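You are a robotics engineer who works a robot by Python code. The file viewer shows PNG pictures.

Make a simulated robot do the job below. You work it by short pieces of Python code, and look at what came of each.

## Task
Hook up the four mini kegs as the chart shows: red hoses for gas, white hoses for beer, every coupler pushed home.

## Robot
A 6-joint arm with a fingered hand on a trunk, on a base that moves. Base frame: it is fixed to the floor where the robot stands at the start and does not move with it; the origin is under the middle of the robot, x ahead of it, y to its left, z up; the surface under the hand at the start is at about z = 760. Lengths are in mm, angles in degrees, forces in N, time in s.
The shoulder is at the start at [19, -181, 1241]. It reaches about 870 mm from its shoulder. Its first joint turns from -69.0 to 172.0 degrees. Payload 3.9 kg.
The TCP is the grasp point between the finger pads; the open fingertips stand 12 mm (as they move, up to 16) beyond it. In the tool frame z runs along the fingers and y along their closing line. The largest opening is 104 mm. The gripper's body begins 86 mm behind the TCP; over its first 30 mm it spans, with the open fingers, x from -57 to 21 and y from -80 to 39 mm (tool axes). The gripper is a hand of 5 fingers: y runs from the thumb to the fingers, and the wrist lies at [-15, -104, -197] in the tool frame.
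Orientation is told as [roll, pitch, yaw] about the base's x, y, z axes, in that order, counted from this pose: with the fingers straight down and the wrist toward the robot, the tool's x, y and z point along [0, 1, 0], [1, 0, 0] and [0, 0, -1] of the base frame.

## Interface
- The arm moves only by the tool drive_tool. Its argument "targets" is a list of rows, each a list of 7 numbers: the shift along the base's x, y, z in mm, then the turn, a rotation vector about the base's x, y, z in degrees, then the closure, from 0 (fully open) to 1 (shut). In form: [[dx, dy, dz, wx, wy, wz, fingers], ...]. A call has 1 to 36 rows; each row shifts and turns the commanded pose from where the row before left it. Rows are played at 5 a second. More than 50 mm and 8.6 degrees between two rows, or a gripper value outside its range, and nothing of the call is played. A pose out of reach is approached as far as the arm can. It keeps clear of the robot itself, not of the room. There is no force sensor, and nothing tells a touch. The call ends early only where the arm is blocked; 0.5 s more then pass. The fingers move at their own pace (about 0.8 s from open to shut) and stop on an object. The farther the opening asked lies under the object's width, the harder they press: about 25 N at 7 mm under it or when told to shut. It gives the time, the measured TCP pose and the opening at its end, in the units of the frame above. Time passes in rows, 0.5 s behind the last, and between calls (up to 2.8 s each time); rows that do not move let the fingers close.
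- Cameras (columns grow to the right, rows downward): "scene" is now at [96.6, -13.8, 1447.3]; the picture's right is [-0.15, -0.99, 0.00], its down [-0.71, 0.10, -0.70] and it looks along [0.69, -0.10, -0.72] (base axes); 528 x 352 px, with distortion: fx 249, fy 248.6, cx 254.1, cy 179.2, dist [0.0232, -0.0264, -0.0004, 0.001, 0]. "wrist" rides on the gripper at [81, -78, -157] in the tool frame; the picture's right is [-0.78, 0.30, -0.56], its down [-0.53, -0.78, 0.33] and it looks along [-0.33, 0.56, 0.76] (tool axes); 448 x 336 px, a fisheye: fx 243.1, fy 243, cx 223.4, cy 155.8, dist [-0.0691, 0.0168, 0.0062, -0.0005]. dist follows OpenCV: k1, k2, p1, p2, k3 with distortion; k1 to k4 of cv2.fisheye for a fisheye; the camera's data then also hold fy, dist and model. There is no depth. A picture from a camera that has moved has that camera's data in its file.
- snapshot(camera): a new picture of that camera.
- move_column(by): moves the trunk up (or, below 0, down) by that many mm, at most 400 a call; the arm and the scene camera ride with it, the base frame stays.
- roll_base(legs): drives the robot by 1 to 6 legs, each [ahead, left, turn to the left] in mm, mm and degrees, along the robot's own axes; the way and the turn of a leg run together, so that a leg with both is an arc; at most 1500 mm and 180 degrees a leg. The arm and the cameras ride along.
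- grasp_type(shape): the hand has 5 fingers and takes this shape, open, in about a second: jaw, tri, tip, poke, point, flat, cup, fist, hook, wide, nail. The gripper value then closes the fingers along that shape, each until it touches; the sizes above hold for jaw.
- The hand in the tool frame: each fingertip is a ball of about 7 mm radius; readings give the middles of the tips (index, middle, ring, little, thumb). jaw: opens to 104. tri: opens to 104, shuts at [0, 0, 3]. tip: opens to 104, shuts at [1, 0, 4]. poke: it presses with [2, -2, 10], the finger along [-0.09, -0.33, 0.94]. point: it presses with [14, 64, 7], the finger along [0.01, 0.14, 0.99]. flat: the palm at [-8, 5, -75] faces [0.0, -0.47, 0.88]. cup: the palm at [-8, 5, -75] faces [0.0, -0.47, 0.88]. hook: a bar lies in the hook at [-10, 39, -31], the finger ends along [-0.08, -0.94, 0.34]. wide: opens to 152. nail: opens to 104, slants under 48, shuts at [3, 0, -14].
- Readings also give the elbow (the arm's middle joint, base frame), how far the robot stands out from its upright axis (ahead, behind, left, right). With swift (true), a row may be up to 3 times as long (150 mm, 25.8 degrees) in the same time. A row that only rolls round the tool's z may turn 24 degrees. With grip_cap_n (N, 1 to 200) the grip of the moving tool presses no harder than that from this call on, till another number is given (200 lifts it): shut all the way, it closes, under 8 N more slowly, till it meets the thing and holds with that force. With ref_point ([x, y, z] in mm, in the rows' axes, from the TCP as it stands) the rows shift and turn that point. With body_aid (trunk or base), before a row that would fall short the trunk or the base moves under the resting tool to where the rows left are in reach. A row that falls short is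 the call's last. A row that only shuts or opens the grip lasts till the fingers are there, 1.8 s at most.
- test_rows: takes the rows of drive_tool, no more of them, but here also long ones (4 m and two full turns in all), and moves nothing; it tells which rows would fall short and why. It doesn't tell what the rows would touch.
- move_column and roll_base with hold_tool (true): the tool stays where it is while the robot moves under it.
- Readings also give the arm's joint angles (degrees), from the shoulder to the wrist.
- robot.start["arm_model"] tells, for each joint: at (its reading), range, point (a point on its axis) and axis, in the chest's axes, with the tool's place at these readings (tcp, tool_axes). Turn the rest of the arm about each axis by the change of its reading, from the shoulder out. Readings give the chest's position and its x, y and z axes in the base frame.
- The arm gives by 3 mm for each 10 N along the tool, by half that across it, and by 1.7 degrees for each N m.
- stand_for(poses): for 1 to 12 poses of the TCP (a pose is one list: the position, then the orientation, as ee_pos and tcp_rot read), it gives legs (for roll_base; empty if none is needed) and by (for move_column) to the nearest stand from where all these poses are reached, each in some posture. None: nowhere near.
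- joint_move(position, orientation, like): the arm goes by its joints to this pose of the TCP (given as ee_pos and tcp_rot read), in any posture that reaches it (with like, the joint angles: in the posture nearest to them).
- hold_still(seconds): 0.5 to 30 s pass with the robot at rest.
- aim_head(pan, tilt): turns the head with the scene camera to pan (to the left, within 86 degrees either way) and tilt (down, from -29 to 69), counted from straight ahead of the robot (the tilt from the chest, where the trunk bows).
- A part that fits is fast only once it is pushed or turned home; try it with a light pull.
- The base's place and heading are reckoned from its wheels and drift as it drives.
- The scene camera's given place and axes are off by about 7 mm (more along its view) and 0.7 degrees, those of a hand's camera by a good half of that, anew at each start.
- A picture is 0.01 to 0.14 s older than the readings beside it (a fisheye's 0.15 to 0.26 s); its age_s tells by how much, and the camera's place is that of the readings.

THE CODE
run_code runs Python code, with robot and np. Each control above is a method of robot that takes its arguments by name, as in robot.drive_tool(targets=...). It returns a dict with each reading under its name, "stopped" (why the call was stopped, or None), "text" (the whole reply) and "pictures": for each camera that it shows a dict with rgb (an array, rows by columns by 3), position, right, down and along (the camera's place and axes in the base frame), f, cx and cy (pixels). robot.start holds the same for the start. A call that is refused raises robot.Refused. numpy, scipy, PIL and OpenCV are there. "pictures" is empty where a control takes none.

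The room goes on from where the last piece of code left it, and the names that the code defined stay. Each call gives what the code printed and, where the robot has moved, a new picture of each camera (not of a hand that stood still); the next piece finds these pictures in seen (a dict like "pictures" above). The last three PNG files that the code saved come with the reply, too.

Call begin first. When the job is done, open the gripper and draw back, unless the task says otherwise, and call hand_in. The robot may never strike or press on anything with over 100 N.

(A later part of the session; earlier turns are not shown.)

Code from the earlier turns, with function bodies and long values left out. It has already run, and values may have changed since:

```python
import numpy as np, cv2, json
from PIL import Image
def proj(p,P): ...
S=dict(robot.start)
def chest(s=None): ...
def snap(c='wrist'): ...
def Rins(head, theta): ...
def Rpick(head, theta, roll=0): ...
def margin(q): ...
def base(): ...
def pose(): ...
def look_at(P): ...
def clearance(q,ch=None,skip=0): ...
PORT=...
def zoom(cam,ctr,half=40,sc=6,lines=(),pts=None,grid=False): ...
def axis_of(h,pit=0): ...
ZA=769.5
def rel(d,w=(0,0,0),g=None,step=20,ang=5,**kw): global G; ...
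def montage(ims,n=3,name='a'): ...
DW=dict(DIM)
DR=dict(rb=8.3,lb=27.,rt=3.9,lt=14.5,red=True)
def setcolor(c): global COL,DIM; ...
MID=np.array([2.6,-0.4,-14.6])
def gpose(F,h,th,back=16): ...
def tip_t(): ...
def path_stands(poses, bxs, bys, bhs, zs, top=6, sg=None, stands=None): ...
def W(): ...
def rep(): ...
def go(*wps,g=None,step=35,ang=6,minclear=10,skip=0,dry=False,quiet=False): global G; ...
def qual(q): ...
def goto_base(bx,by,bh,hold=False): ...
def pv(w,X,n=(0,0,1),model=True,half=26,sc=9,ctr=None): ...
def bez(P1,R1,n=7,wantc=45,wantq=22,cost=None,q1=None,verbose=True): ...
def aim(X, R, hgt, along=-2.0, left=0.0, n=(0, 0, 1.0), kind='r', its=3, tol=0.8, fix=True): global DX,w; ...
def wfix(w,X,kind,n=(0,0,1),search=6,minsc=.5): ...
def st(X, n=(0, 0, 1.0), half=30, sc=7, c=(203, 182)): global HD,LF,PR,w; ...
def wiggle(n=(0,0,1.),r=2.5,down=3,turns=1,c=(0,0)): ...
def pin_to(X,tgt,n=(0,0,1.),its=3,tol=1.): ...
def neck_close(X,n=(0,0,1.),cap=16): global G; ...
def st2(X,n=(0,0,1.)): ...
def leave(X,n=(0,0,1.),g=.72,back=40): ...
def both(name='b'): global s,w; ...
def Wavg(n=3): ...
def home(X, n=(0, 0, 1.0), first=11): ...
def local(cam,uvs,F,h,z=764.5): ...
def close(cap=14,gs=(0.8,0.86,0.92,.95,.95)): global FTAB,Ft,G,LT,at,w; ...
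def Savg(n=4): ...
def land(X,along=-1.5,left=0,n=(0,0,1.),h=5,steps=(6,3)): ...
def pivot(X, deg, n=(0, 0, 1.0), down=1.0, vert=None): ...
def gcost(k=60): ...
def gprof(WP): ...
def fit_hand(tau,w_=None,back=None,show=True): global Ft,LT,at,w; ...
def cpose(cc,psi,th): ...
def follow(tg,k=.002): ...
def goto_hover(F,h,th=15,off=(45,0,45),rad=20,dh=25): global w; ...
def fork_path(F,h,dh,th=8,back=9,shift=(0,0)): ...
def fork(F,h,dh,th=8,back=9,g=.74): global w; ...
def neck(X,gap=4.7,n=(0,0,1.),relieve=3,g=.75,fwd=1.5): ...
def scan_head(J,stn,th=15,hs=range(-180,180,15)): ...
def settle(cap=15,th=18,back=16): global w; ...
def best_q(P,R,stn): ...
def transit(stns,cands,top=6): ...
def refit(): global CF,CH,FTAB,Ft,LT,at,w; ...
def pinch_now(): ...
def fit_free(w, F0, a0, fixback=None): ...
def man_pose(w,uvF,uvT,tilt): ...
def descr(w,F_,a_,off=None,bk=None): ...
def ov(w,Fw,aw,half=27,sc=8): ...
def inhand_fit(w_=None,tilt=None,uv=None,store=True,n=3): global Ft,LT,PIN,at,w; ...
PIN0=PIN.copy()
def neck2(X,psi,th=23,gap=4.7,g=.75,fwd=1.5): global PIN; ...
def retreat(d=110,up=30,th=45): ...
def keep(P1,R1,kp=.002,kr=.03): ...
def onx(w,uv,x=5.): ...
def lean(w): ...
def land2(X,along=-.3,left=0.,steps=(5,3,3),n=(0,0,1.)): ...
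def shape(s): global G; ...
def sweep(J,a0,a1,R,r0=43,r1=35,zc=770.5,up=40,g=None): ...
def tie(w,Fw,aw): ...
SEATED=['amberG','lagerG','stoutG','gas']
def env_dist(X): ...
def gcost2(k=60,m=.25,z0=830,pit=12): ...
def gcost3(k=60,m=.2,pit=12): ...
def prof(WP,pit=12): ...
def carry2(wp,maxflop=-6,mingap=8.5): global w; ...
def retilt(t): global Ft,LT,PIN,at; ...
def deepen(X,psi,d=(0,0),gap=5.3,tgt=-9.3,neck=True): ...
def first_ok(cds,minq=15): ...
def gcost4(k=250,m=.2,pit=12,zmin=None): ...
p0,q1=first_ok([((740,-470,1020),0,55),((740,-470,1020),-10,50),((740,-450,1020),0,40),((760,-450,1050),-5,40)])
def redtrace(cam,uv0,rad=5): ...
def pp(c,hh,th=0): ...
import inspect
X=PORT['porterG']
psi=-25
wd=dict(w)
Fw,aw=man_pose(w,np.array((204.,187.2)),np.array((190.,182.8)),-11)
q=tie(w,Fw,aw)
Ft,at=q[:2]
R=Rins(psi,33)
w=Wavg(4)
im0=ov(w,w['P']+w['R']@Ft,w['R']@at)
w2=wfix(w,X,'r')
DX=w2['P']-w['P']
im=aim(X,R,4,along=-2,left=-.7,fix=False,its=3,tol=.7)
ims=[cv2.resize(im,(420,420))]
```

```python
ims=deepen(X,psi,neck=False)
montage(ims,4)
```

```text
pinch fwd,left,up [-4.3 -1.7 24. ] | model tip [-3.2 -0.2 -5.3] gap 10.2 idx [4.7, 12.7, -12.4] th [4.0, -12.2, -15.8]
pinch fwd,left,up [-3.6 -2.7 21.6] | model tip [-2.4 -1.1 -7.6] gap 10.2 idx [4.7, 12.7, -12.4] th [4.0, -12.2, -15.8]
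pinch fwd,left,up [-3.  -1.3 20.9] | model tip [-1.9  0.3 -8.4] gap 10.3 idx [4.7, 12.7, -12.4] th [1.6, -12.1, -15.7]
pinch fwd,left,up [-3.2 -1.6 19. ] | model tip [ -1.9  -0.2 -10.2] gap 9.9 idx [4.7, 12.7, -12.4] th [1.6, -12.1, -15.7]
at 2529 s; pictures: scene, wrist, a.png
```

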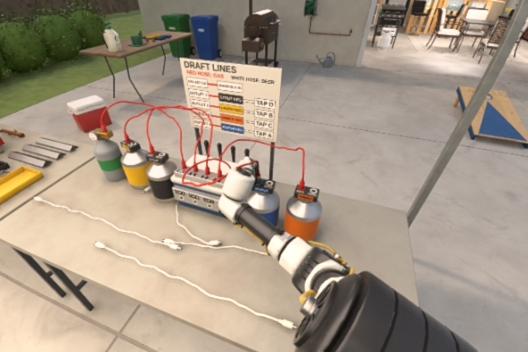

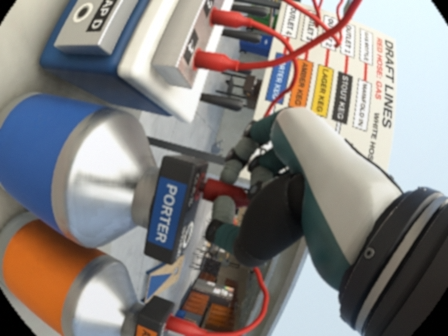

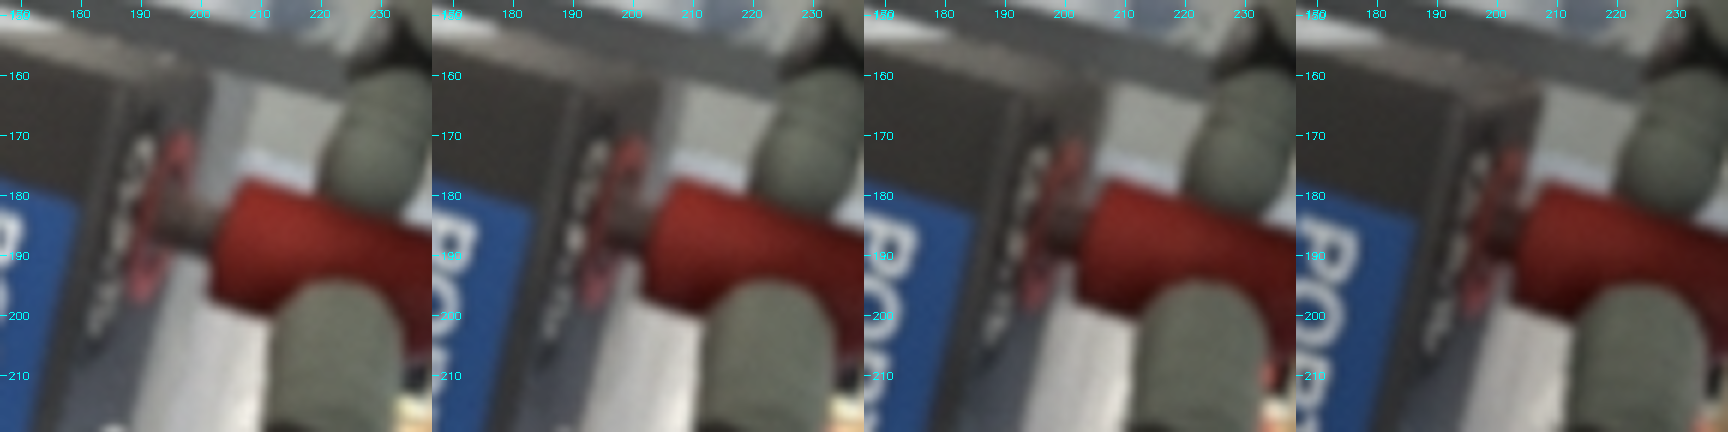

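```python
ims=neck2(X,psi,th=26,gap=5.)
montage(ims,1)
```

```text
pinch fwd,left,up [-5.4 -1.1 29.4] | model tip [ 1.3 -0.2 -0.7] gap 26.9 idx [2.2, 20.3, -13.5] th [1.7, -20.6, -13.9]
pinch fwd,left,up [ 1.8  0.1 38.5] | model tip [8.4 1.  8.5] gap 26.9 idx [2.2, 20.3, -13.5] th [1.7, -20.6, -13.9]
at 2533 s; pictures: scene, wrist, a.png
```

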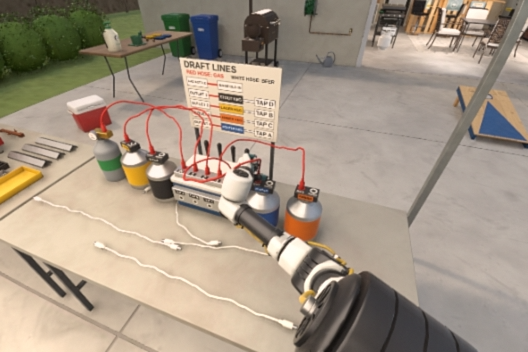

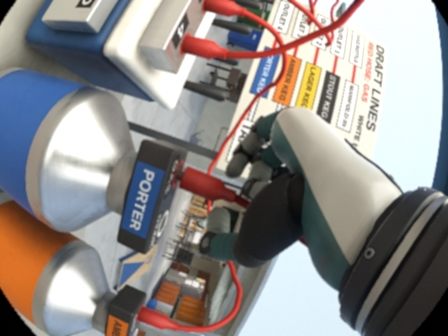

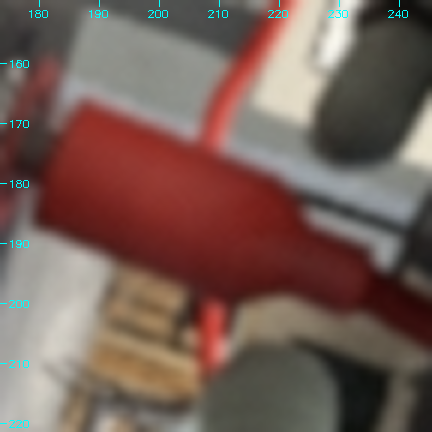

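```python
ims=[neck_close(X,cap=13)]
ims+=home(X,first=12)
montage(ims,4)
```

```text
pinch fwd,left,up [ 1.4 -1.  38.6] | model tip [ 8.1 -0.2  8.5] gap 10.3 idx [3.2, 11.7, -13.9] th [3.2, -13.3, -15.6]
pinch fwd,left,up [ 1.8  1.6 31.2] | model tip [8.5 2.6 1.2] gap 9.9 idx [3.1, 11.3, -14.0] th [1.5, -13.1, -16.6]
at 2538 s; pictures: scene, wrist, a.png
```

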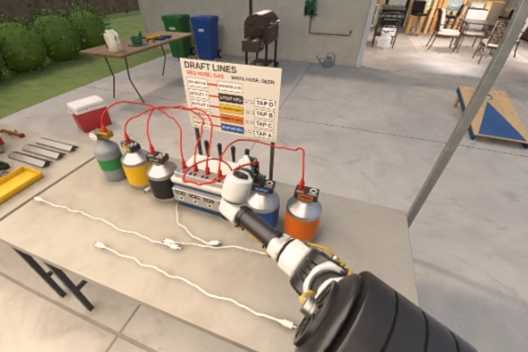

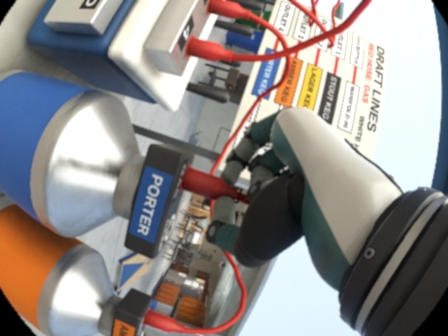

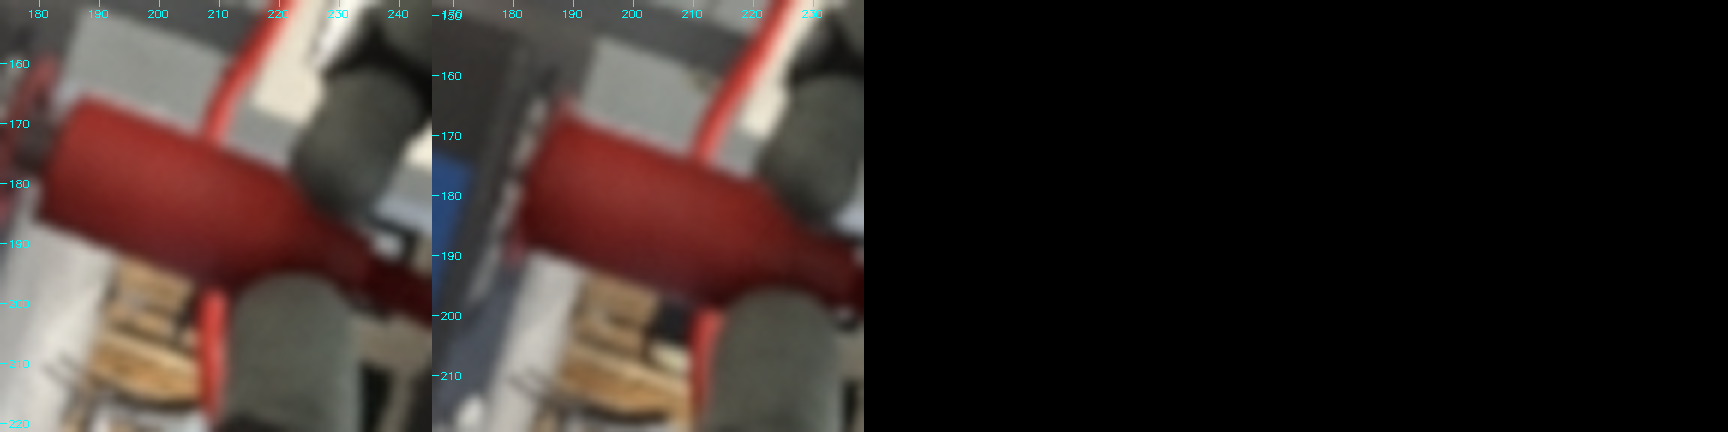

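```python
wiggle((0,0,1.),r=1.5,down=1.5,c=np.array([-.8,-1.]));ims=[st2(X)]
ims.append(leave(X,back=30))
SEATED.append('porterG')
montage(ims,2)
s=snap('scene');Image.fromarray(zoom(s,(235,175),75,6)).save('b.png')
```

```text
pinch fwd,left,up [ 0.3 -0.3 30.7] | model tip [7.1 0.8 0.7] gap 9.8 idx [4.6, 12.5, -13.3] th [1.5, -11.9, -15.3]
at 2545 s; pictures: scene, wrist, a.png, b.png
```

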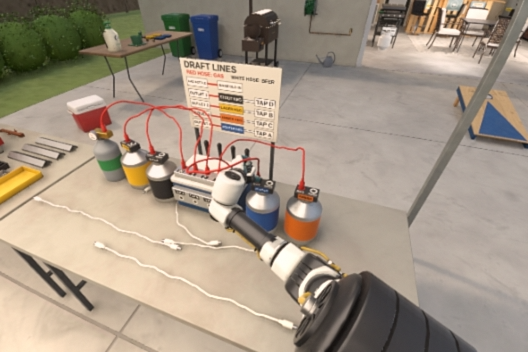

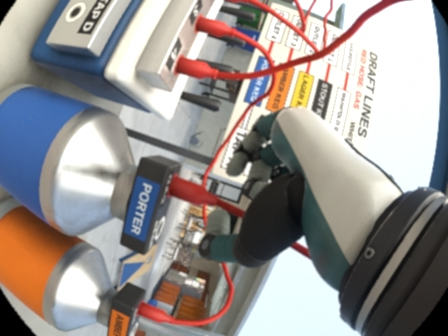

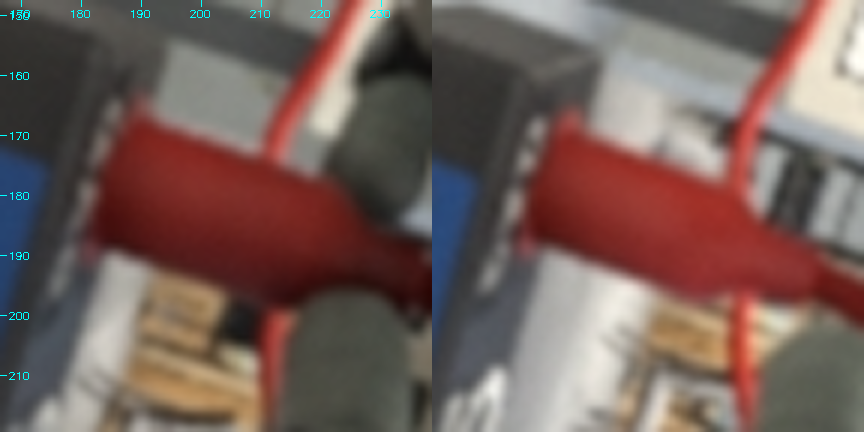

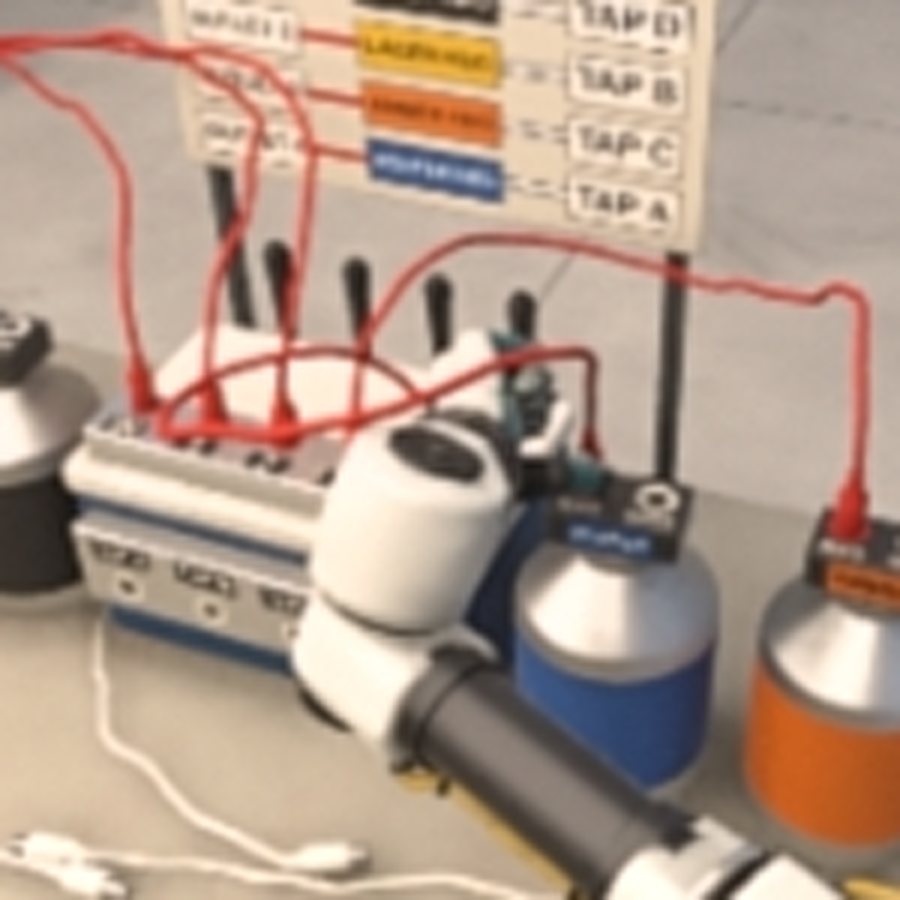

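```python
b=tuple(base())+(S['chest position'][2],)
print(pose()[0])
for c in [((835,-500,1090),-25,24),((835,-490,1150),-22,22),((850,-480,1200),-18,22),((890,-475,1230),-12,22),((920,-470,1230),-10,25)]:
    p=cpose(*c);r=best_q(*p,b);print(c,round(r[0]),clearance(r[1],chest()) if r[1] is not None else None)
go(cpose((835,-500,1090),-25,24),step=15,quiet=True,minclear=-20)
ims=[zoom(snap('scene'),(235,165),75,5)]
go(cpose((835,-490,1150),-22,22),step=15,quiet=True,minclear=-20)
ims.append(zoom(snap('scene'),(235,165),75,5));montage(ims,2)
```

```text
[ 859.3 -512.3 1026.4]
((835, -500, 1090), -25, 24) 49 (31, 'c_porterG', 0)
((835, -490, 1150), -22, 22) 47 (78, 'c_porterG', 2)
((850, -480, 1200), -18, 22) 44 (122, 'c_porterG', 2)
((890, -475, 1230), -12, 22) 38 (150, 'c_porterG', 5)
((920, -470, 1230), -10, 25) 36 (155, 'c_porterG', 5)
at 2547 s; pictures: scene, wrist, a.png
```

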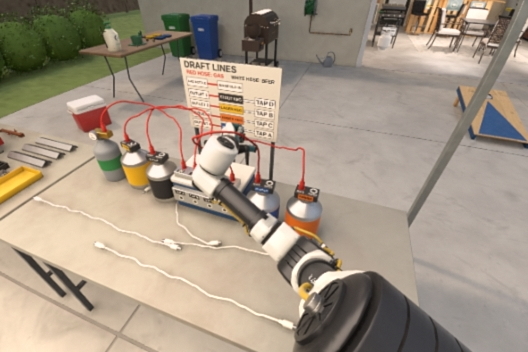

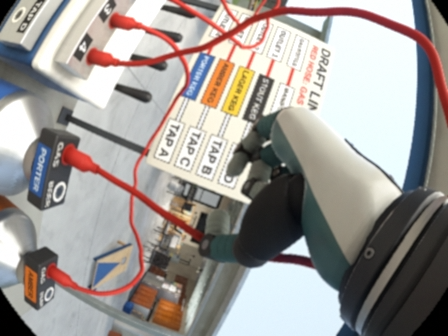

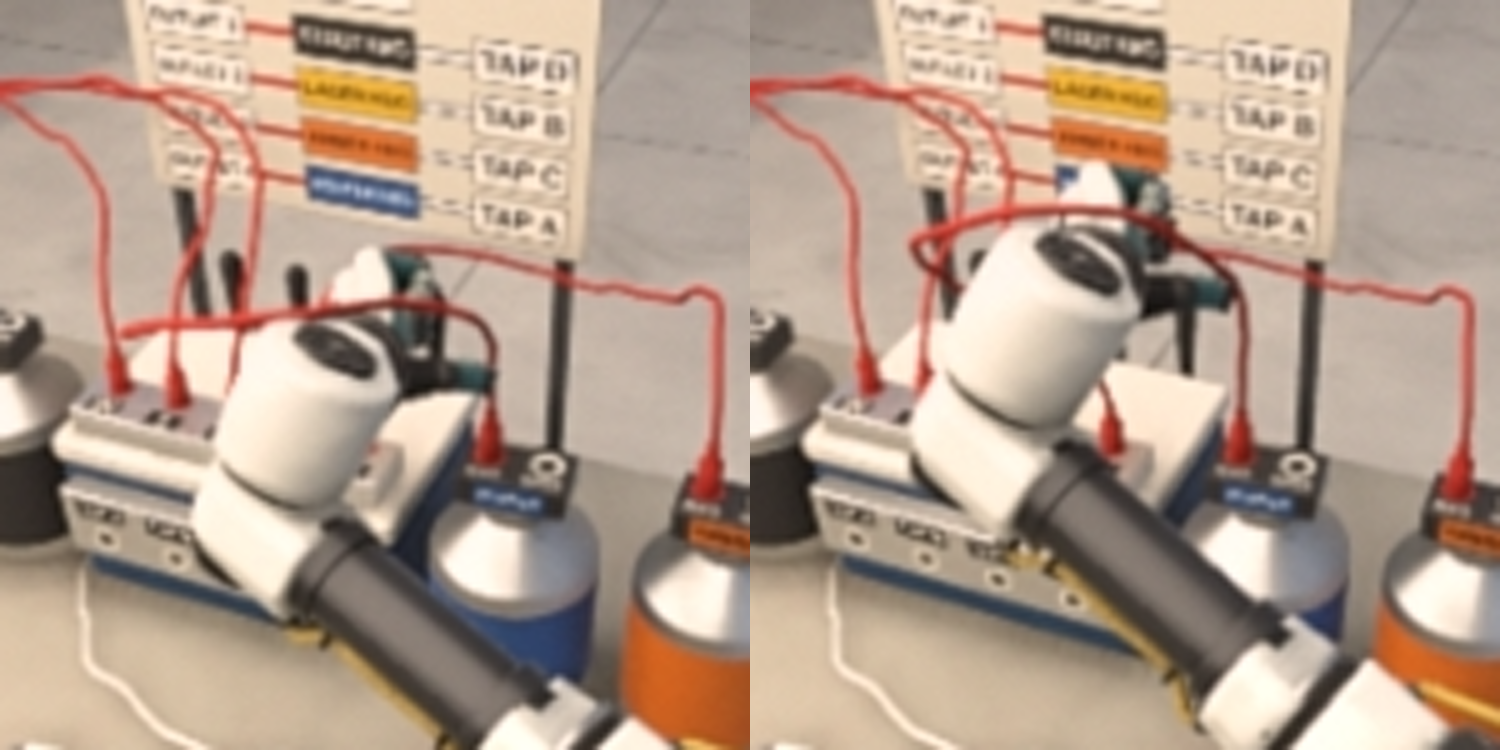

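```python
go(cpose((890,-475,1165),-15,25),step=15,quiet=True,minclear=-20)
ims=[zoom(snap('scene'),(235,165),75,5)];w=W();a=w['rgb']
go(cpose((945,-465,1165),-10,28),step=15,quiet=True,minclear=-20)
ims.append(zoom(snap('scene'),(235,165),75,5));montage(ims,2);Image.fromarray(a).save('b.png')
```

```text
at 2551 s; pictures: scene, wrist, a.png, b.png
```

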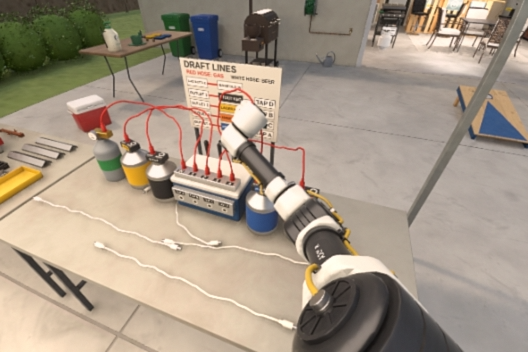

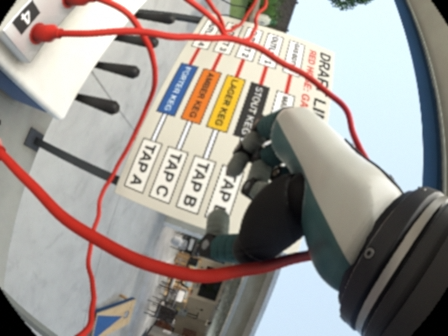

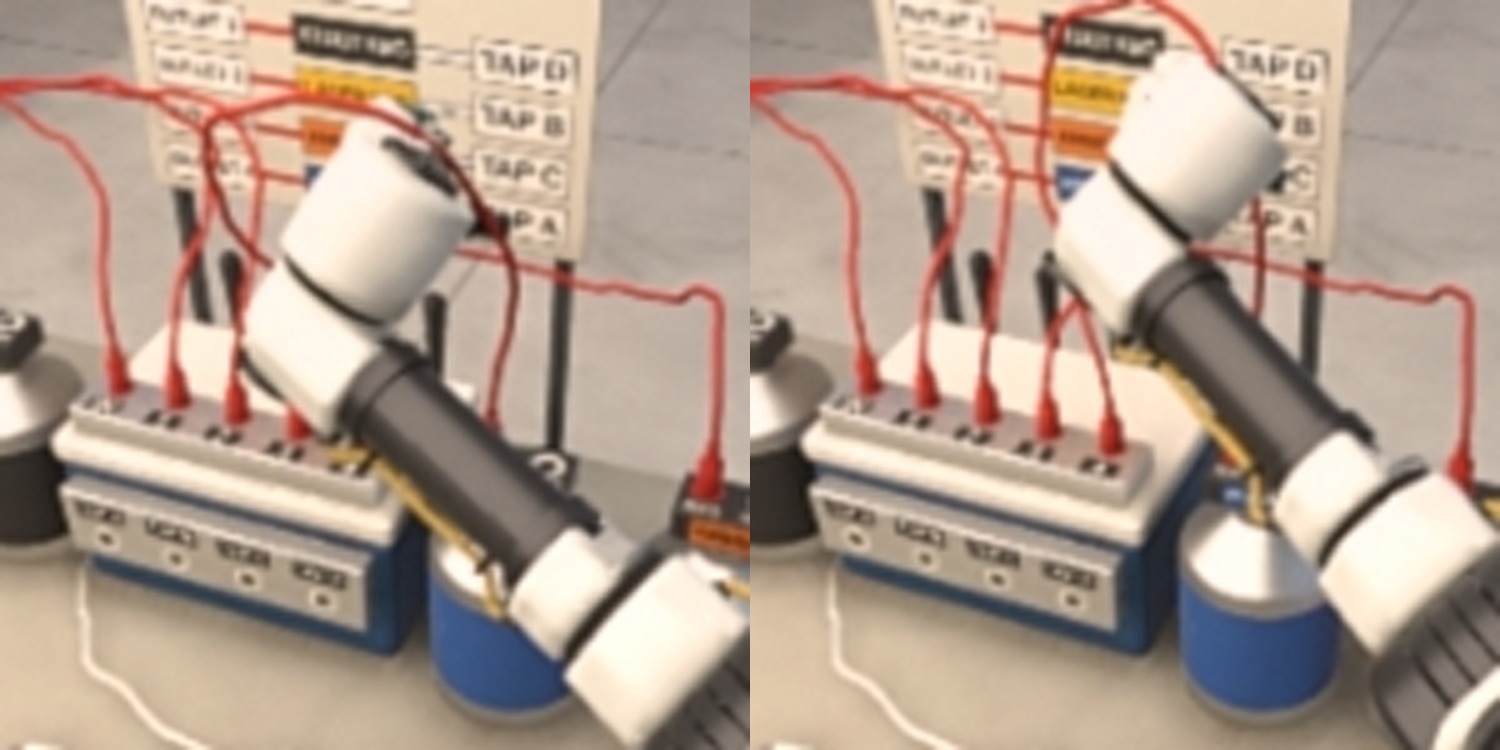

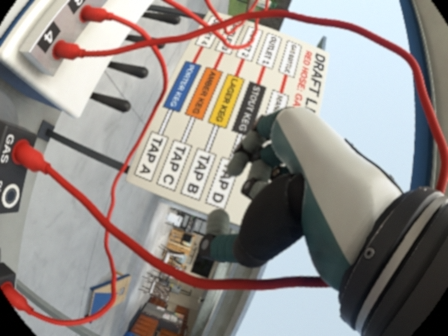

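```python
p=cpose((985,-462,1170),-10,28);go(p,dry=True)
```

```text
go 2 {'ok': True, 'margin': 58, 'clear': (86, 'c_porterG', 13), 'dq': 7, 'q': [40, 45, 0, 60, -1, -46, -35]}
    every row is in reach
at 2551 s; pictures: scene, wrist
```

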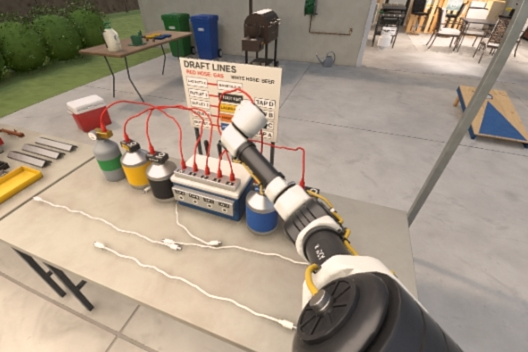

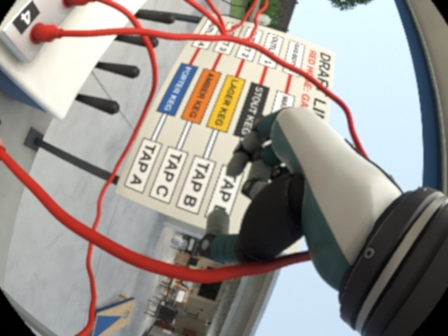

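```python
go(cpose((985,-462,1175),-10,28),step=12,quiet=True)
ims=[zoom(snap('scene'),(235,145),75,5)];w=W();a=w['rgb']
go(cpose((900,-470,1160),-12,26),step=15,quiet=True)
ims.append(zoom(snap('scene'),(235,145),75,5));montage(ims,2);Image.fromarray(a).save('b.png')
```

```text
at 2558 s; pictures: scene, wrist, a.png, b.png
```

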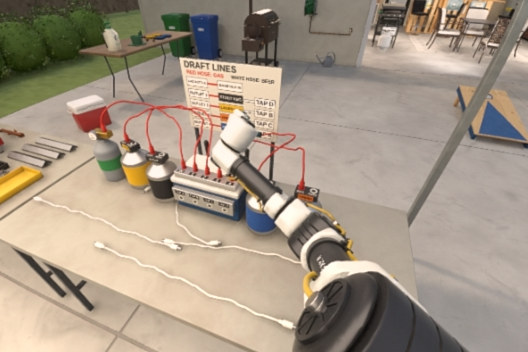

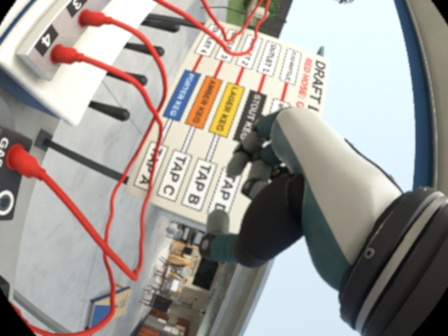

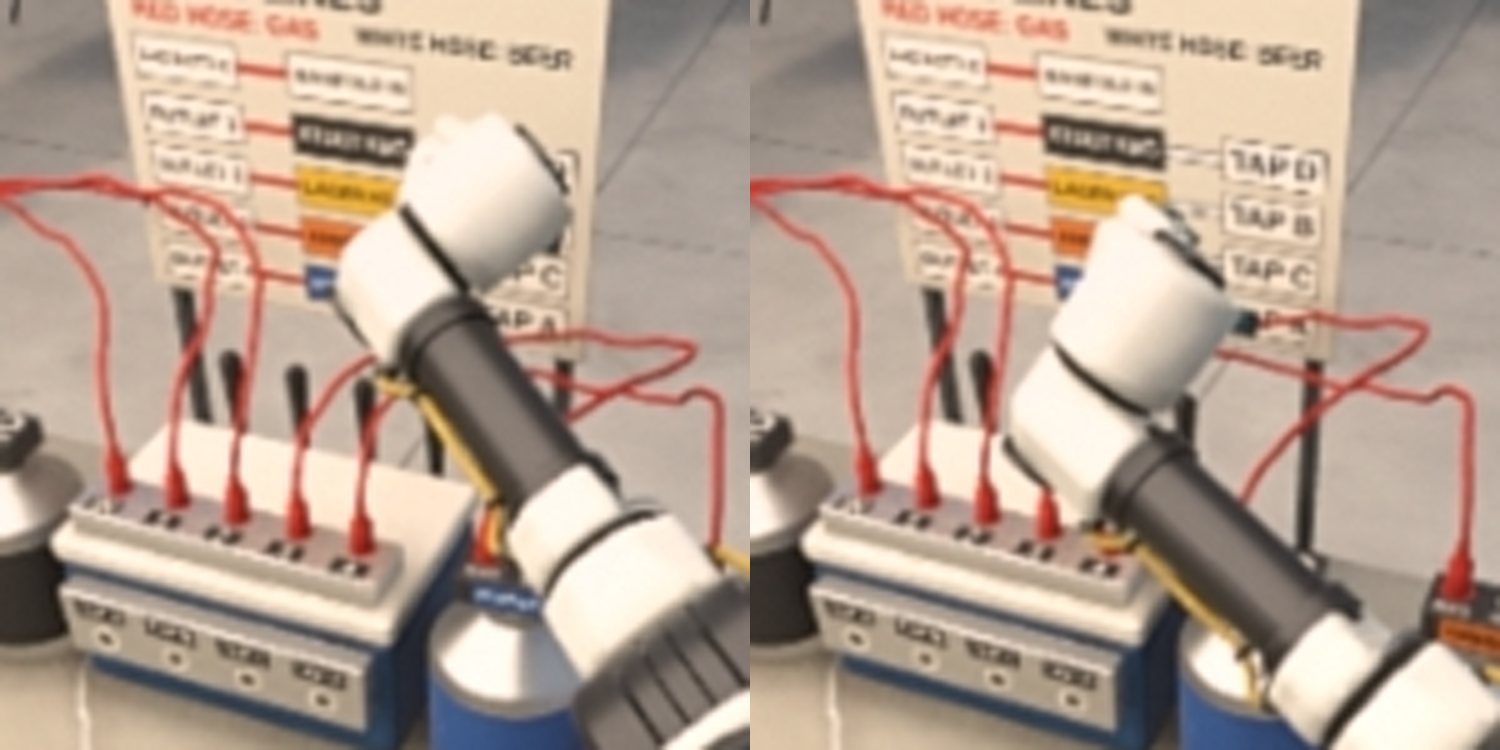

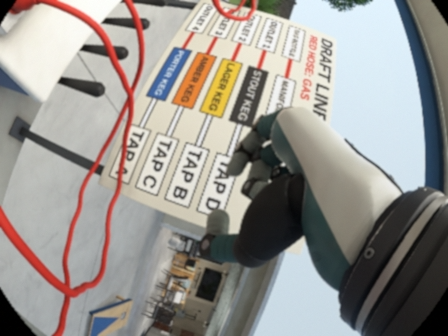

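```python
p,q1=first_ok([((760,-640,1180),-15,25),((740,-640,1180),-20,25),((780,-620,1180),-20,20)])
go(*bez(*p,n=5,cost=keep(*p),q1=q1,verbose=False),quiet=True)
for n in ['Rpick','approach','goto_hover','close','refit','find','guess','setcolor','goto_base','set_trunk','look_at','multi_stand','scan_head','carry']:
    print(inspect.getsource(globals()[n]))
```

```text
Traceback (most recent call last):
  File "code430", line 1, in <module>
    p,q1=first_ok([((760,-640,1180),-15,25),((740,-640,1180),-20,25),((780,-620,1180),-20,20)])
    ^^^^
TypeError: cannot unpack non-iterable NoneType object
at 2558 s; pictures: none, as the robot has not moved
```

```python
b=tuple(base())+(S['chest position'][2],)
for c in [((790,-620,1150),-22,-4),((790,-620,1150),-22,10),((800,-560,1150),-22,15),((780,-600,1120),-25,15),((760,-600,1100),-30,15),((740,-620,1100),-30,5),((740,-620,1150),-35,0),((800,-520,1160),-25,20)]:
    p=cpose(*c);r=best_q(*p,b);print(c,round(r[0]),clearance(r[1],chest()) if r[1] is not None else None)
```

```text
((790, -620, 1150), -22, -4) 32 (112, 'c_porterG', 3)
((790, -620, 1150), -22, 10) 13 (113, 'c_porterG', 3)
((800, -560, 1150), -22, 15) 40 (88, 'c_porterG', 3)
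((780, -600, 1120), -25, 15) 35 (92, 'c_porterG', 3)
((760, -600, 1100), -30, 15) 34 (99, 'c_porterG', 3)
((740, -620, 1100), -30, 5) 37 (124, 'c_porterG', 3)
((740, -620, 1150), -35, 0) 32 (141, 'c_porterG', 3)
((800, -520, 1160), -25, 20) 39 (98, 'c_porterG', 0)
at 2558 s; pictures: none, as the robot has not moved
```

```python
go(cpose((800,-520,1160),-25,20),step=25,quiet=True)
p,q1=first_ok([((740,-620,1100),-30,5)])
go(*bez(*p,n=4,cost=keep(*p),q1=q1,verbose=False),quiet=True)
print(DW,DR,PIN0)
```

```text
bez clear 94.0 qual 36.0
{'rb': 8.35, 'lb': 27.0, 'rt': 5.2, 'lt': 14.5} {'rb': 8.3, 'lb': 27.0, 'rt': 3.9, 'lt': 13.8, 'red': True} [  3.1  -0.4 -14.7]
at 2561 s; pictures: scene, wrist
```

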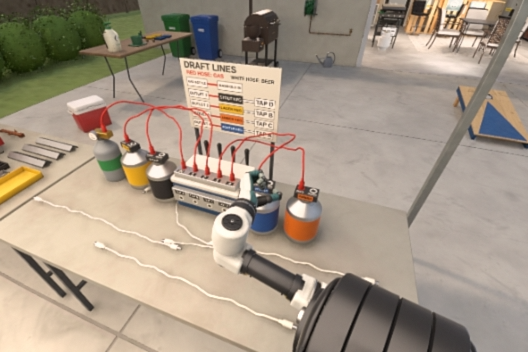

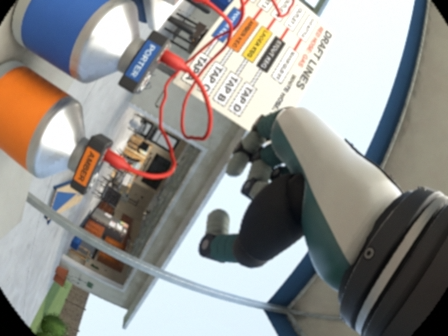

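```python
for k in ['tapA','tapB','tapC','tapD','lagerB','stoutB','porterB','amberB','IN','o1','o4']:
    if k in PORT: print(k,PORT[k].round(1))
print(list(PORT))
d=PORT['tapA']-PORT['tapD'];HT=np.degrees(np.arctan2(d[1],d[0]))-90;NT=-axis_of(HT);print(HT,NT,MID)
def tpose(pin,th,h=None,roll=0):
    R=Rpick(HT if h is None else h,th,roll);return np.array(pin,float)-R@PIN0,R
import itertools,time
t0=time.time()
for k in ['tapA','tapD']:
    X=PORT[k];print(k)
    r=path_stands([tpose(X+NT*150,15),tpose(X+NT*20,25)],[0,50,100,150,200],[-800,-700,-600,-500,-400,-300,-200],[20,40,60,80],[1160,1240,1330],top=8)
print(time.time()-t0)
```

```text
tapA [ 791.5 -203.4  842.2]
tapB [ 797.4 -269.4  842.3]
tapC [ 803.2 -335.5  842.4]
tapD [ 809.  -401.3  842.8]
lagerB [861.   80.8 987. ]
stoutB [849.7 -84.8 987.4]
porterB [ 878.9 -556.7  986.8]
amberB [ 906.8 -708.2  987.1]
IN [ 859.5 -189.5  946.5]
o1 [ 863.6 -243.6  947.1]
o4 [ 878.5 -403.6  946.9]
['gas', 'lagerG', 'lagerB', 'stoutG', 'stoutB', 'IN', 'o1', 'o2', 'o3', 'o4', 'tapA', 'tapB', 'tapC', 'tapD', 'porterG', 'porterB', 'amberG', 'amberB']
5.057513084639453 [-0.99610671 -0.08815567 -0.        ] [  2.6  -0.4 -14.6]
tapA
(21, (100, -200, 40, 1330), [13, 0, 0, 76, -38, -99, 127], [31, 7, 0, 44, -39, -80, 139])
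(16, (150, -200, 80, 1330), [-42, 67, 0, 103, -134, 92, 9], [-36, 69, 0, 85, -140, 85, 0])
(14, (100, -200, 80, 1330), [-43, 72, 0, 95, -129, 85, 4], [-31, 68, 0, 74, -140, 81, -9])
(14, (0, -200, 80, 1330), [-37, 73, 0, 76, -127, 79, -14], [-9, 63, 0, 46, -150, 73, -32])
(13, (100, -200, 20, 1240), [23, -10, 0, 94, 129, 107, -86], [43, -4, 0, 61, 135, 90, -69])
(13, (50, -200, 60, 1330), [-1, 26, 0, 86, -7, -107, 145], [17, 29, 0, 54, -15, -85, 144])
(13, (0, -300, 80, 1330), [-10, 45, 0, 81, 21, -104, 164], [17, 41, 0, 36, 0, -79, 151])
(12, (50, -200, 80, 1330), [-42, 74, 0, 86, -126, 80, -4], [-22, 66, 0, 62, -143, 78, -20])
tapD
(25, (100, -200, 40, 1330), [-8, 28, 0, 92, -9, -95, 131], [13, 27, 0, 62, -18, -76, 132])
(22, (150, -200, 20, 1330), [5, 4, 0, 85, -36, -87, 111], [24, 6, 0, 55, -39, -70, 122])
(22, (150, -200, 40, 1330), [-16, 26, 0, 101, -11, -98, 134], [2, 27, 0, 76, -17, -82, 134])
(22, (150, -300, 20, 1330), [10, 4, 0, 94, 144, 98, -78], [29, 6, 0, 63, 143, 80, -66])
(22, (100, -300, 40, 1330), [4, 13, 0, 85, -25, -98, 126], [23, 16, 0, 54, -29, -78, 133])
(21, (50, -200, 40, 1330), [0, 29, 0, 81, -9, -91, 128], [26, 27, 0, 41, -21, -67, 130])
(21, (100, -200, 20, 1240), [16, 7, 0, 91, -33, -99, 102], [34, 8, 0, 60, -35, -79, 113])
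(21, (50, -300, 60, 1330), [-19, 43, 0, 93, 12, -99, 154], [4, 39, 0, 60, -2, -81, 145])
9.053327322006226
at 2561 s; pictures: none, as the robot has not moved
```

```python
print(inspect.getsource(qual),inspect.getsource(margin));print([j['range'] for j in robot.start['arm_model']['joints']] if 'joints' in robot.start['arm_model'] else robot.start['arm_model'])
for k in ['tapA','tapD']:
    X=PORT[k];print(k)
    r=path_stands([tpose(X+NT*120,15),tpose(X+NT*20,25)],[50,100,150,190],[-300,-200,-100,0,100,200],[-30,-15,0,15,30,45],[1240,1290,1340],top=8,sg=-1)
```

```text
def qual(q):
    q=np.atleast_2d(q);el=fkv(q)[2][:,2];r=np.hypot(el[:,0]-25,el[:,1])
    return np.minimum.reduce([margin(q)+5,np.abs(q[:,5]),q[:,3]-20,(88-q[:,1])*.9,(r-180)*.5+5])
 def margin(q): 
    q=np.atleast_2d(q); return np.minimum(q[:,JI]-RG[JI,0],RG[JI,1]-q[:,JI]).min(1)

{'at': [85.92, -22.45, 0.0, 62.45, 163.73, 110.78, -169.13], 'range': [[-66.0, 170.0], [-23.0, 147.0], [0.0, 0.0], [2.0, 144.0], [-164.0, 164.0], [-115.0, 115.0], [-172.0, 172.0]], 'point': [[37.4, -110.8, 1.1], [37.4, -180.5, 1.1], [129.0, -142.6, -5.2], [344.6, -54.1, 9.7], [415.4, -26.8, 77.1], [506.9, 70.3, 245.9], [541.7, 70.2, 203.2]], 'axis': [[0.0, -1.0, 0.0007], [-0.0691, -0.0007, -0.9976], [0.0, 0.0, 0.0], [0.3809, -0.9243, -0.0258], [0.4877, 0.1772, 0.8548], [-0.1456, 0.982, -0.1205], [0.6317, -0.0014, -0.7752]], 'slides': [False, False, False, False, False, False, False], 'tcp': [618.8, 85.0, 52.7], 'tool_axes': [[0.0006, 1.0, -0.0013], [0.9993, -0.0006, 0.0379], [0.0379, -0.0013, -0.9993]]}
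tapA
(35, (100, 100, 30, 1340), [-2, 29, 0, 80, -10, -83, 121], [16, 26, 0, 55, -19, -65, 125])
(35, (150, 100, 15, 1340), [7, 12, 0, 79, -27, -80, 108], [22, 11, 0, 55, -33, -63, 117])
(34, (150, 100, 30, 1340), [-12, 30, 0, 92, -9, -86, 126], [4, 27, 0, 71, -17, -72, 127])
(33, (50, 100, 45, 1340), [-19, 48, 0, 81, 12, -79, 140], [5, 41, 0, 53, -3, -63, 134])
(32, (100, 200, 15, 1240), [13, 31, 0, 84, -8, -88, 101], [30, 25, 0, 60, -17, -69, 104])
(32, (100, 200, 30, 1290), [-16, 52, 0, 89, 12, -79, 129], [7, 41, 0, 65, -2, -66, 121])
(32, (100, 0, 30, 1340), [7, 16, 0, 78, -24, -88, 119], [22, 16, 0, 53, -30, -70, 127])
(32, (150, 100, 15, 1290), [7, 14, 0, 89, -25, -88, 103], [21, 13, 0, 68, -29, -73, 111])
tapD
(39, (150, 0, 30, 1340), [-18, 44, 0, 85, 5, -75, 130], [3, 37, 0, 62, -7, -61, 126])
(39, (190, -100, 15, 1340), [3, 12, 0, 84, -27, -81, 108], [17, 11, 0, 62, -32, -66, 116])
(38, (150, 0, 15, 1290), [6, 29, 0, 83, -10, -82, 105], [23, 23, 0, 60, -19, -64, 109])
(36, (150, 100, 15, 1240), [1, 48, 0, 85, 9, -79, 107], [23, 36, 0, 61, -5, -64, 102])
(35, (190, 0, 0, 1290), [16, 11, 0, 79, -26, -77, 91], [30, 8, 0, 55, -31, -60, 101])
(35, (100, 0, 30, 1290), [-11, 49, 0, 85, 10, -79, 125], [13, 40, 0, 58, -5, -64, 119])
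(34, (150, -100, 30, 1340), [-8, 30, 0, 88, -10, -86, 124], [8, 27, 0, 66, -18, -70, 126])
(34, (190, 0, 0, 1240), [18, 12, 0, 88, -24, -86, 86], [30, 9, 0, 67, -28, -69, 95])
at 2561 s; pictures: none, as the robot has not moved
```

```python
setcolor('w');PIN=PIN0.copy()
R=Rpick(95,15);P=np.array([620,-640,960.])
b=tuple(base())+(S['chest position'][2],);r=best_q(P,R,b);print(r)
for P in ([640,-700,960.],[680,-660,940.],[650,-600,980.]):
    for h in (60,95,130):
        r=best_q(np.array(P),Rpick(h,15),b);print(P,h,round(r[0]),None if r[1] is None else r[1].round())
```

```text
(np.float64(14.90508349371055), array([-36.18886443,  49.96476001,   0.        , 134.09491651,
        -1.29830266, -86.21206377, 115.06743915]))
[640, -700, 960.0] 60 9 [ -30.   41.    0.  133.   -2. -111.  134.]
[640, -700, 960.0] 95 -99 None
[640, -700, 960.0] 130 -99 None
[680, -660, 940.0] 60 14 [ -20.   39.    0.  121.   -2. -106.  127.]
[680, -660, 940.0] 95 -99 None
[680, -660, 940.0] 130 -99 None
[650, -600, 980.0] 60 -35 [ -55.  127.    0.  130.   52.  -71. -162.]
[650, -600, 980.0] 95 19 [-26.  53.   0. 130.   6. -88. 111.]
[650, -600, 980.0] 130 -99 None
at 2561 s; pictures: none, as the robot has not moved
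```

```python
P=np.array([650,-560,990.]);R=Rpick(95,12);r=best_q(P,R,b);print(r)
WP=bez(P,R,n=6,q1=r[1],wantc=70)
go(*WP,quiet=True)
goto_base(100,-150,45)
print(pose()[0])
look_at([680,-300,770])
```

```text
(np.float64(21.795630700121364), array([ -7.05060382,  34.69623058,   0.        , 122.31968347,
        -1.32757936, -98.2043693 ,  88.47520226]))
bez clear 129.0 qual 22.0
   [ 744. -624. 1080.] x [-0.23  0.34 -0.91] z [ 0.8  -0.47 -0.38] [-7, 31, 0, 113, -46, -87, 9] 129.0 [33.]
   [ 731. -615. 1057.] x [-0.35  0.59 -0.73] z [ 0.68 -0.38 -0.63] [-7, 32, 0, 115, -37, -91, 24] 131.0 [29.]
   [ 715. -602. 1035.] x [-0.39  0.78 -0.49] z [ 0.52 -0.25 -0.82] [-7, 32, 0, 117, -28, -94, 40] 137.0 [26.]
   [ 695. -588. 1017.] x [-0.36  0.9  -0.23] z [ 0.34 -0.1  -0.93] [-7, 33, 0, 119, -20, -96, 56] 142.0 [24.]
   [ 674. -574. 1001.] x [-0.26  0.97  0.01] z [ 0.15  0.05 -0.99] [-7, 34, 0, 121, -11, -97, 72] 150.0 [23.]
   [ 649. -560.  989.] x [-0.08  0.97  0.21] z [-0.02  0.21 -0.98] [-7, 35, 0, 122, -1, -98, 88] 162.0 [22.]
base [109.7, -153.4, 43.8] None []
[ 675.6 -211.8  990.3]
at 2575 s; pictures: scene, wrist
```

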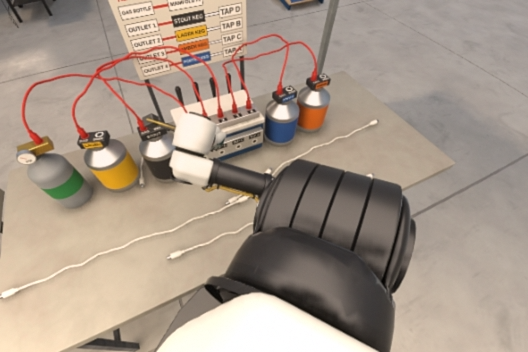

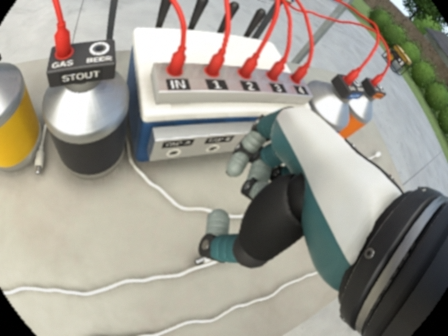

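```python
def ortho(cam,x0,x1,y0,y1,z=765,sc=1.5,grid=50):
    xs=np.arange(x1,x0,-1/sc);ys=np.arange(y1,y0,-1/sc);XX,YY=np.meshgrid(xs,ys,indexing='ij')
    uv=proj(cam,np.c_[XX.ravel(),YY.ravel(),np.full(XX.size,z)]).reshape(*XX.shape,2).astype(np.float32)
    im=cv2.remap(cam['rgb'],uv[...,0],uv[...,1],cv2.INTER_CUBIC)
    for x in np.arange(np.ceil(x0/grid)*grid,x1,grid):
        r=int((x1-x)*sc);cv2.line(im,(0,r),(8,r),(0,0,255));cv2.putText(im,str(int(x)),(10,r+4),0,.4,(0,0,255))
        for y in np.arange(np.ceil(y0/grid)*grid,y1,grid): cv2.circle(im,(int((y1-y)*sc),r),1,(0,0,255),-1)
    for y in np.arange(np.ceil(y0/grid)*grid,y1,grid):
        c=int((y1-y)*sc);cv2.line(im,(c,0),(c,8),(0,0,255));cv2.putText(im,str(int(y)),(c-14,20),0,.4,(0,0,255))
    return im
V=[W()]
b=tuple(base())+(S['chest position'][2],)
for P,h in [((640,-450,960),80),((600,-400,960),95)]:
    r=best_q(np.array(P,float),Rpick(h,12),b);print(P,round(r[0]))
go(((640,-450,960),Rpick(80,12)),quiet=True);V.append(W())
montage([ortho(v,400,850,-750,250,sc=1.6) for v in V],1)
```

```text
(640, -450, 960) -99
(600, -400, 960) -99
go 7 {'ok': False, 'at': array([ 665., -280.,  982.]), 'q': array([-50.,  90.,   0., 131.,  22., -67., 139.]), 'e': np.float64(87.00564699822097)}
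Traceback (most recent call last):
  File "code437", line 15, in <module>
    go(((640,-450,960),Rpick(80,12)),quiet=True);V.append(W())
    ~~^^^^^^^^^^^^^^^^^^^^^^^^^^^^^^^^^^^^^^^^^^
  File "code103", line 20, in go
    assert pc['ok'] and pc['clear'][0]>=minclear,pc
           ^^^^^^^^^^^^^^^^^^^^^^^^^^^^^^^^^^^^^
AssertionError: {'ok': False, 'at': array([ 665., -280.,  982.]), 'q': array([-50.,  90.,   0., 131.,  22., -67., 139.]), 'e': np.float64(87.00564699822097)}
at 2575 s; pictures: scene, wrist
```

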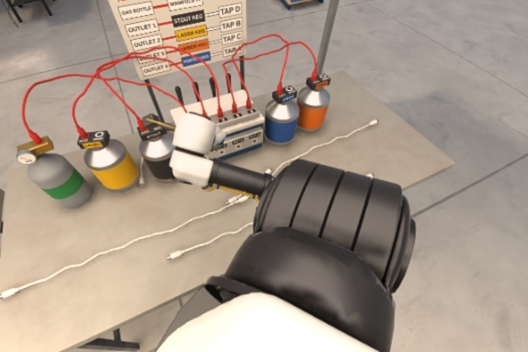

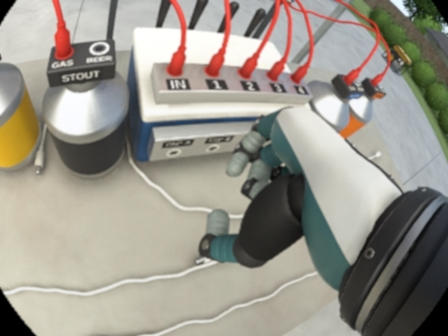

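```python
def try_pose(P,R):
    b=tuple(base())+(S['chest position'][2],);return best_q(np.array(P,float),R,b)
for P,h in [((680,-330,920),40),((680,-400,900),20),((700,-300,920),60),((640,-330,880),50),((660,-450,880),30)]:
    r=try_pose(P,Rpick(h,12));print(P,h,round(r[0]),None if r[1] is None else r[1].round())
montage([ortho(V[0],400,850,-750,250,sc=1.6)],1)
```

```text
(680, -330, 920) 40 28 [-31.  57.   0. 117.  10. -85. 127.]
(680, -400, 900) 20 20 [-38.  65.   0. 111.  21. -86. 149.]
(700, -300, 920) 60 24 [-34.  62.   0. 114.  10. -69. 116.]
(640, -330, 880) 50 32 [-39.  50.   0. 116.  -1. -75. 122.]
(660, -450, 880) 30 -99 None
at 2575 s; pictures: a.png
```

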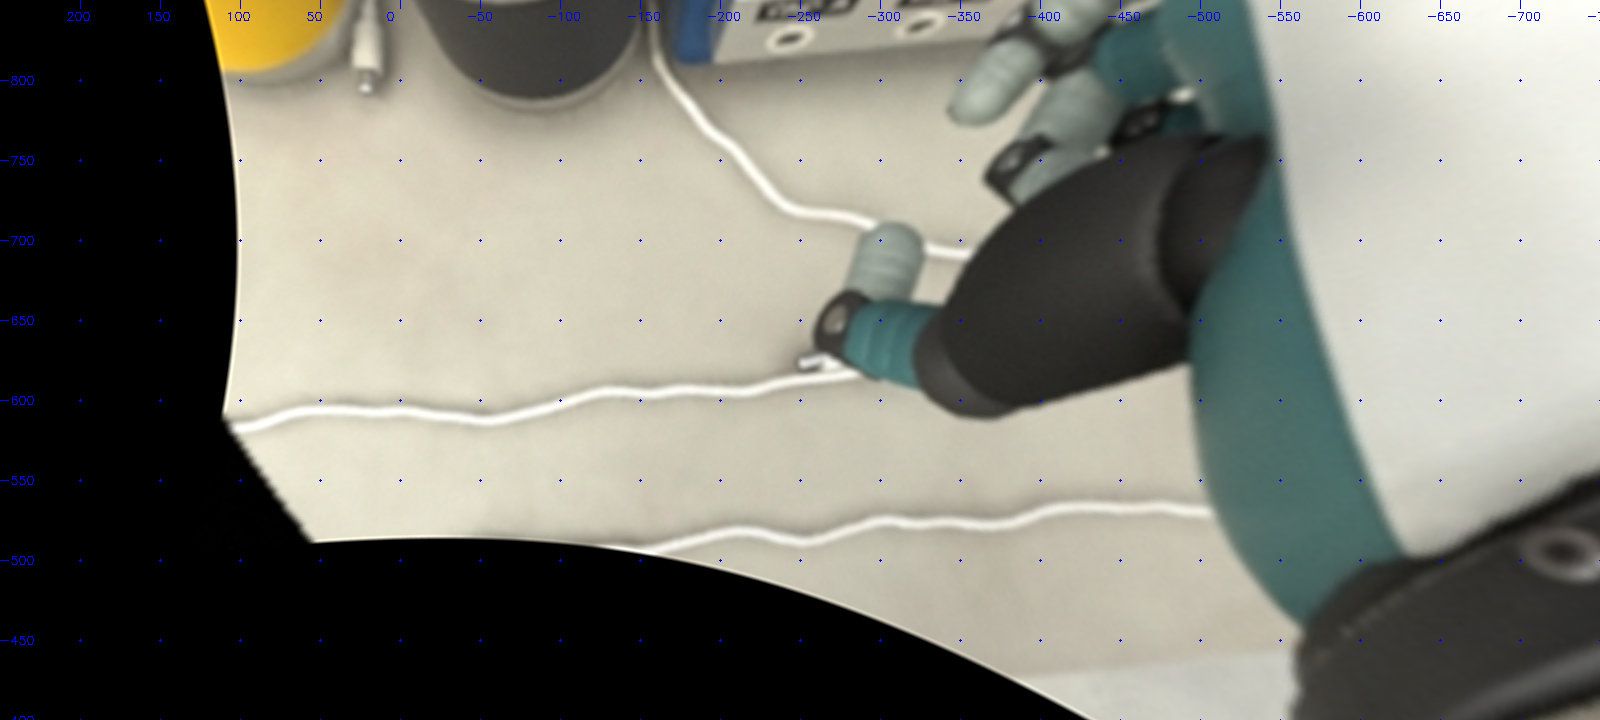

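```python
go(((620,-380,880),Rpick(45,12)),dry=True)
r=try_pose((620,-380,880),Rpick(45,12));print(r[0])
go(((620,-380,880),Rpick(45,12)),quiet=True);V.append(W())
montage([ortho(V[-1],480,850,-600,-100,sc=2.5)],1)
```

```text
go 6 {'ok': False, 'at': array([ 639., -324.,  917.]), 'q': array([-52.,  74.,   0., 124.,   9., -74., 145.]), 'e': np.float64(6.296838480802329)}
    would fall short: row 4, 5, 6 (row 4: the arm can't take that pose from this posture; short by 35.0 mm and 2.0 degrees; no clear posture reaches the last pose from here; it does with the base -71.0 mm
-99
go 6 {'ok': False, 'at': array([ 639., -324.,  917.]), 'q': array([-52.,  74.,   0., 124.,   9., -74., 145.]), 'e': np.float64(6.296838480802329)}
Traceback (most recent call last):
  File "code439", line 3, in <module>
    go(((620,-380,880),Rpick(45,12)),quiet=True);V.append(W())
    ~~^^^^^^^^^^^^^^^^^^^^^^^^^^^^^^^^^^^^^^^^^^
  File "code103", line 20, in go
    assert pc['ok'] and pc['clear'][0]>=minclear,pc
           ^^^^^^^^^^^^^^^^^^^^^^^^^^^^^^^^^^^^^
AssertionError: {'ok': False, 'at': array([ 639., -324.,  917.]), 'q': array([-52.,  74.,   0., 124.,   9., -74., 145.]), 'e': np.float64(6.296838480802329)}
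at 2575 s; pictures: scene, wrist
```

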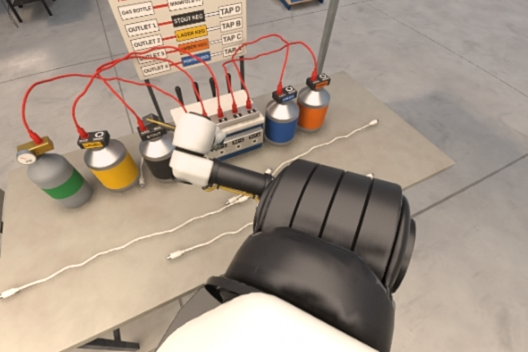

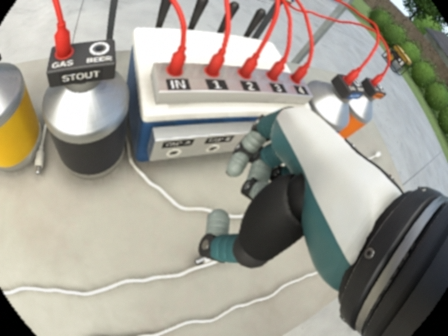

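```python
F=np.array([627,-263,ZA]);h=103
seg=[gpose(np.array([600,-190,ZA]),95,10),gpose(F,h,18),(gpose(np.array([660,0,ZA]),h,18)[0]+[0,0,25],Rpick(95,18)),(gpose(np.array([660,400,ZA]),h,18)[0]+[0,0,25],Rpick(95,18))]
r=path_stands(seg,[-50,0,50,100,150],[-200,-100,0,100,200],[-30,-15,0,15,30,45],[1160,1240,1340],top=8,sg=-1)
```

```text
all fail at [664. 386. 779.] 19 21
at 2575 s; pictures: none, as the robot has not moved
```

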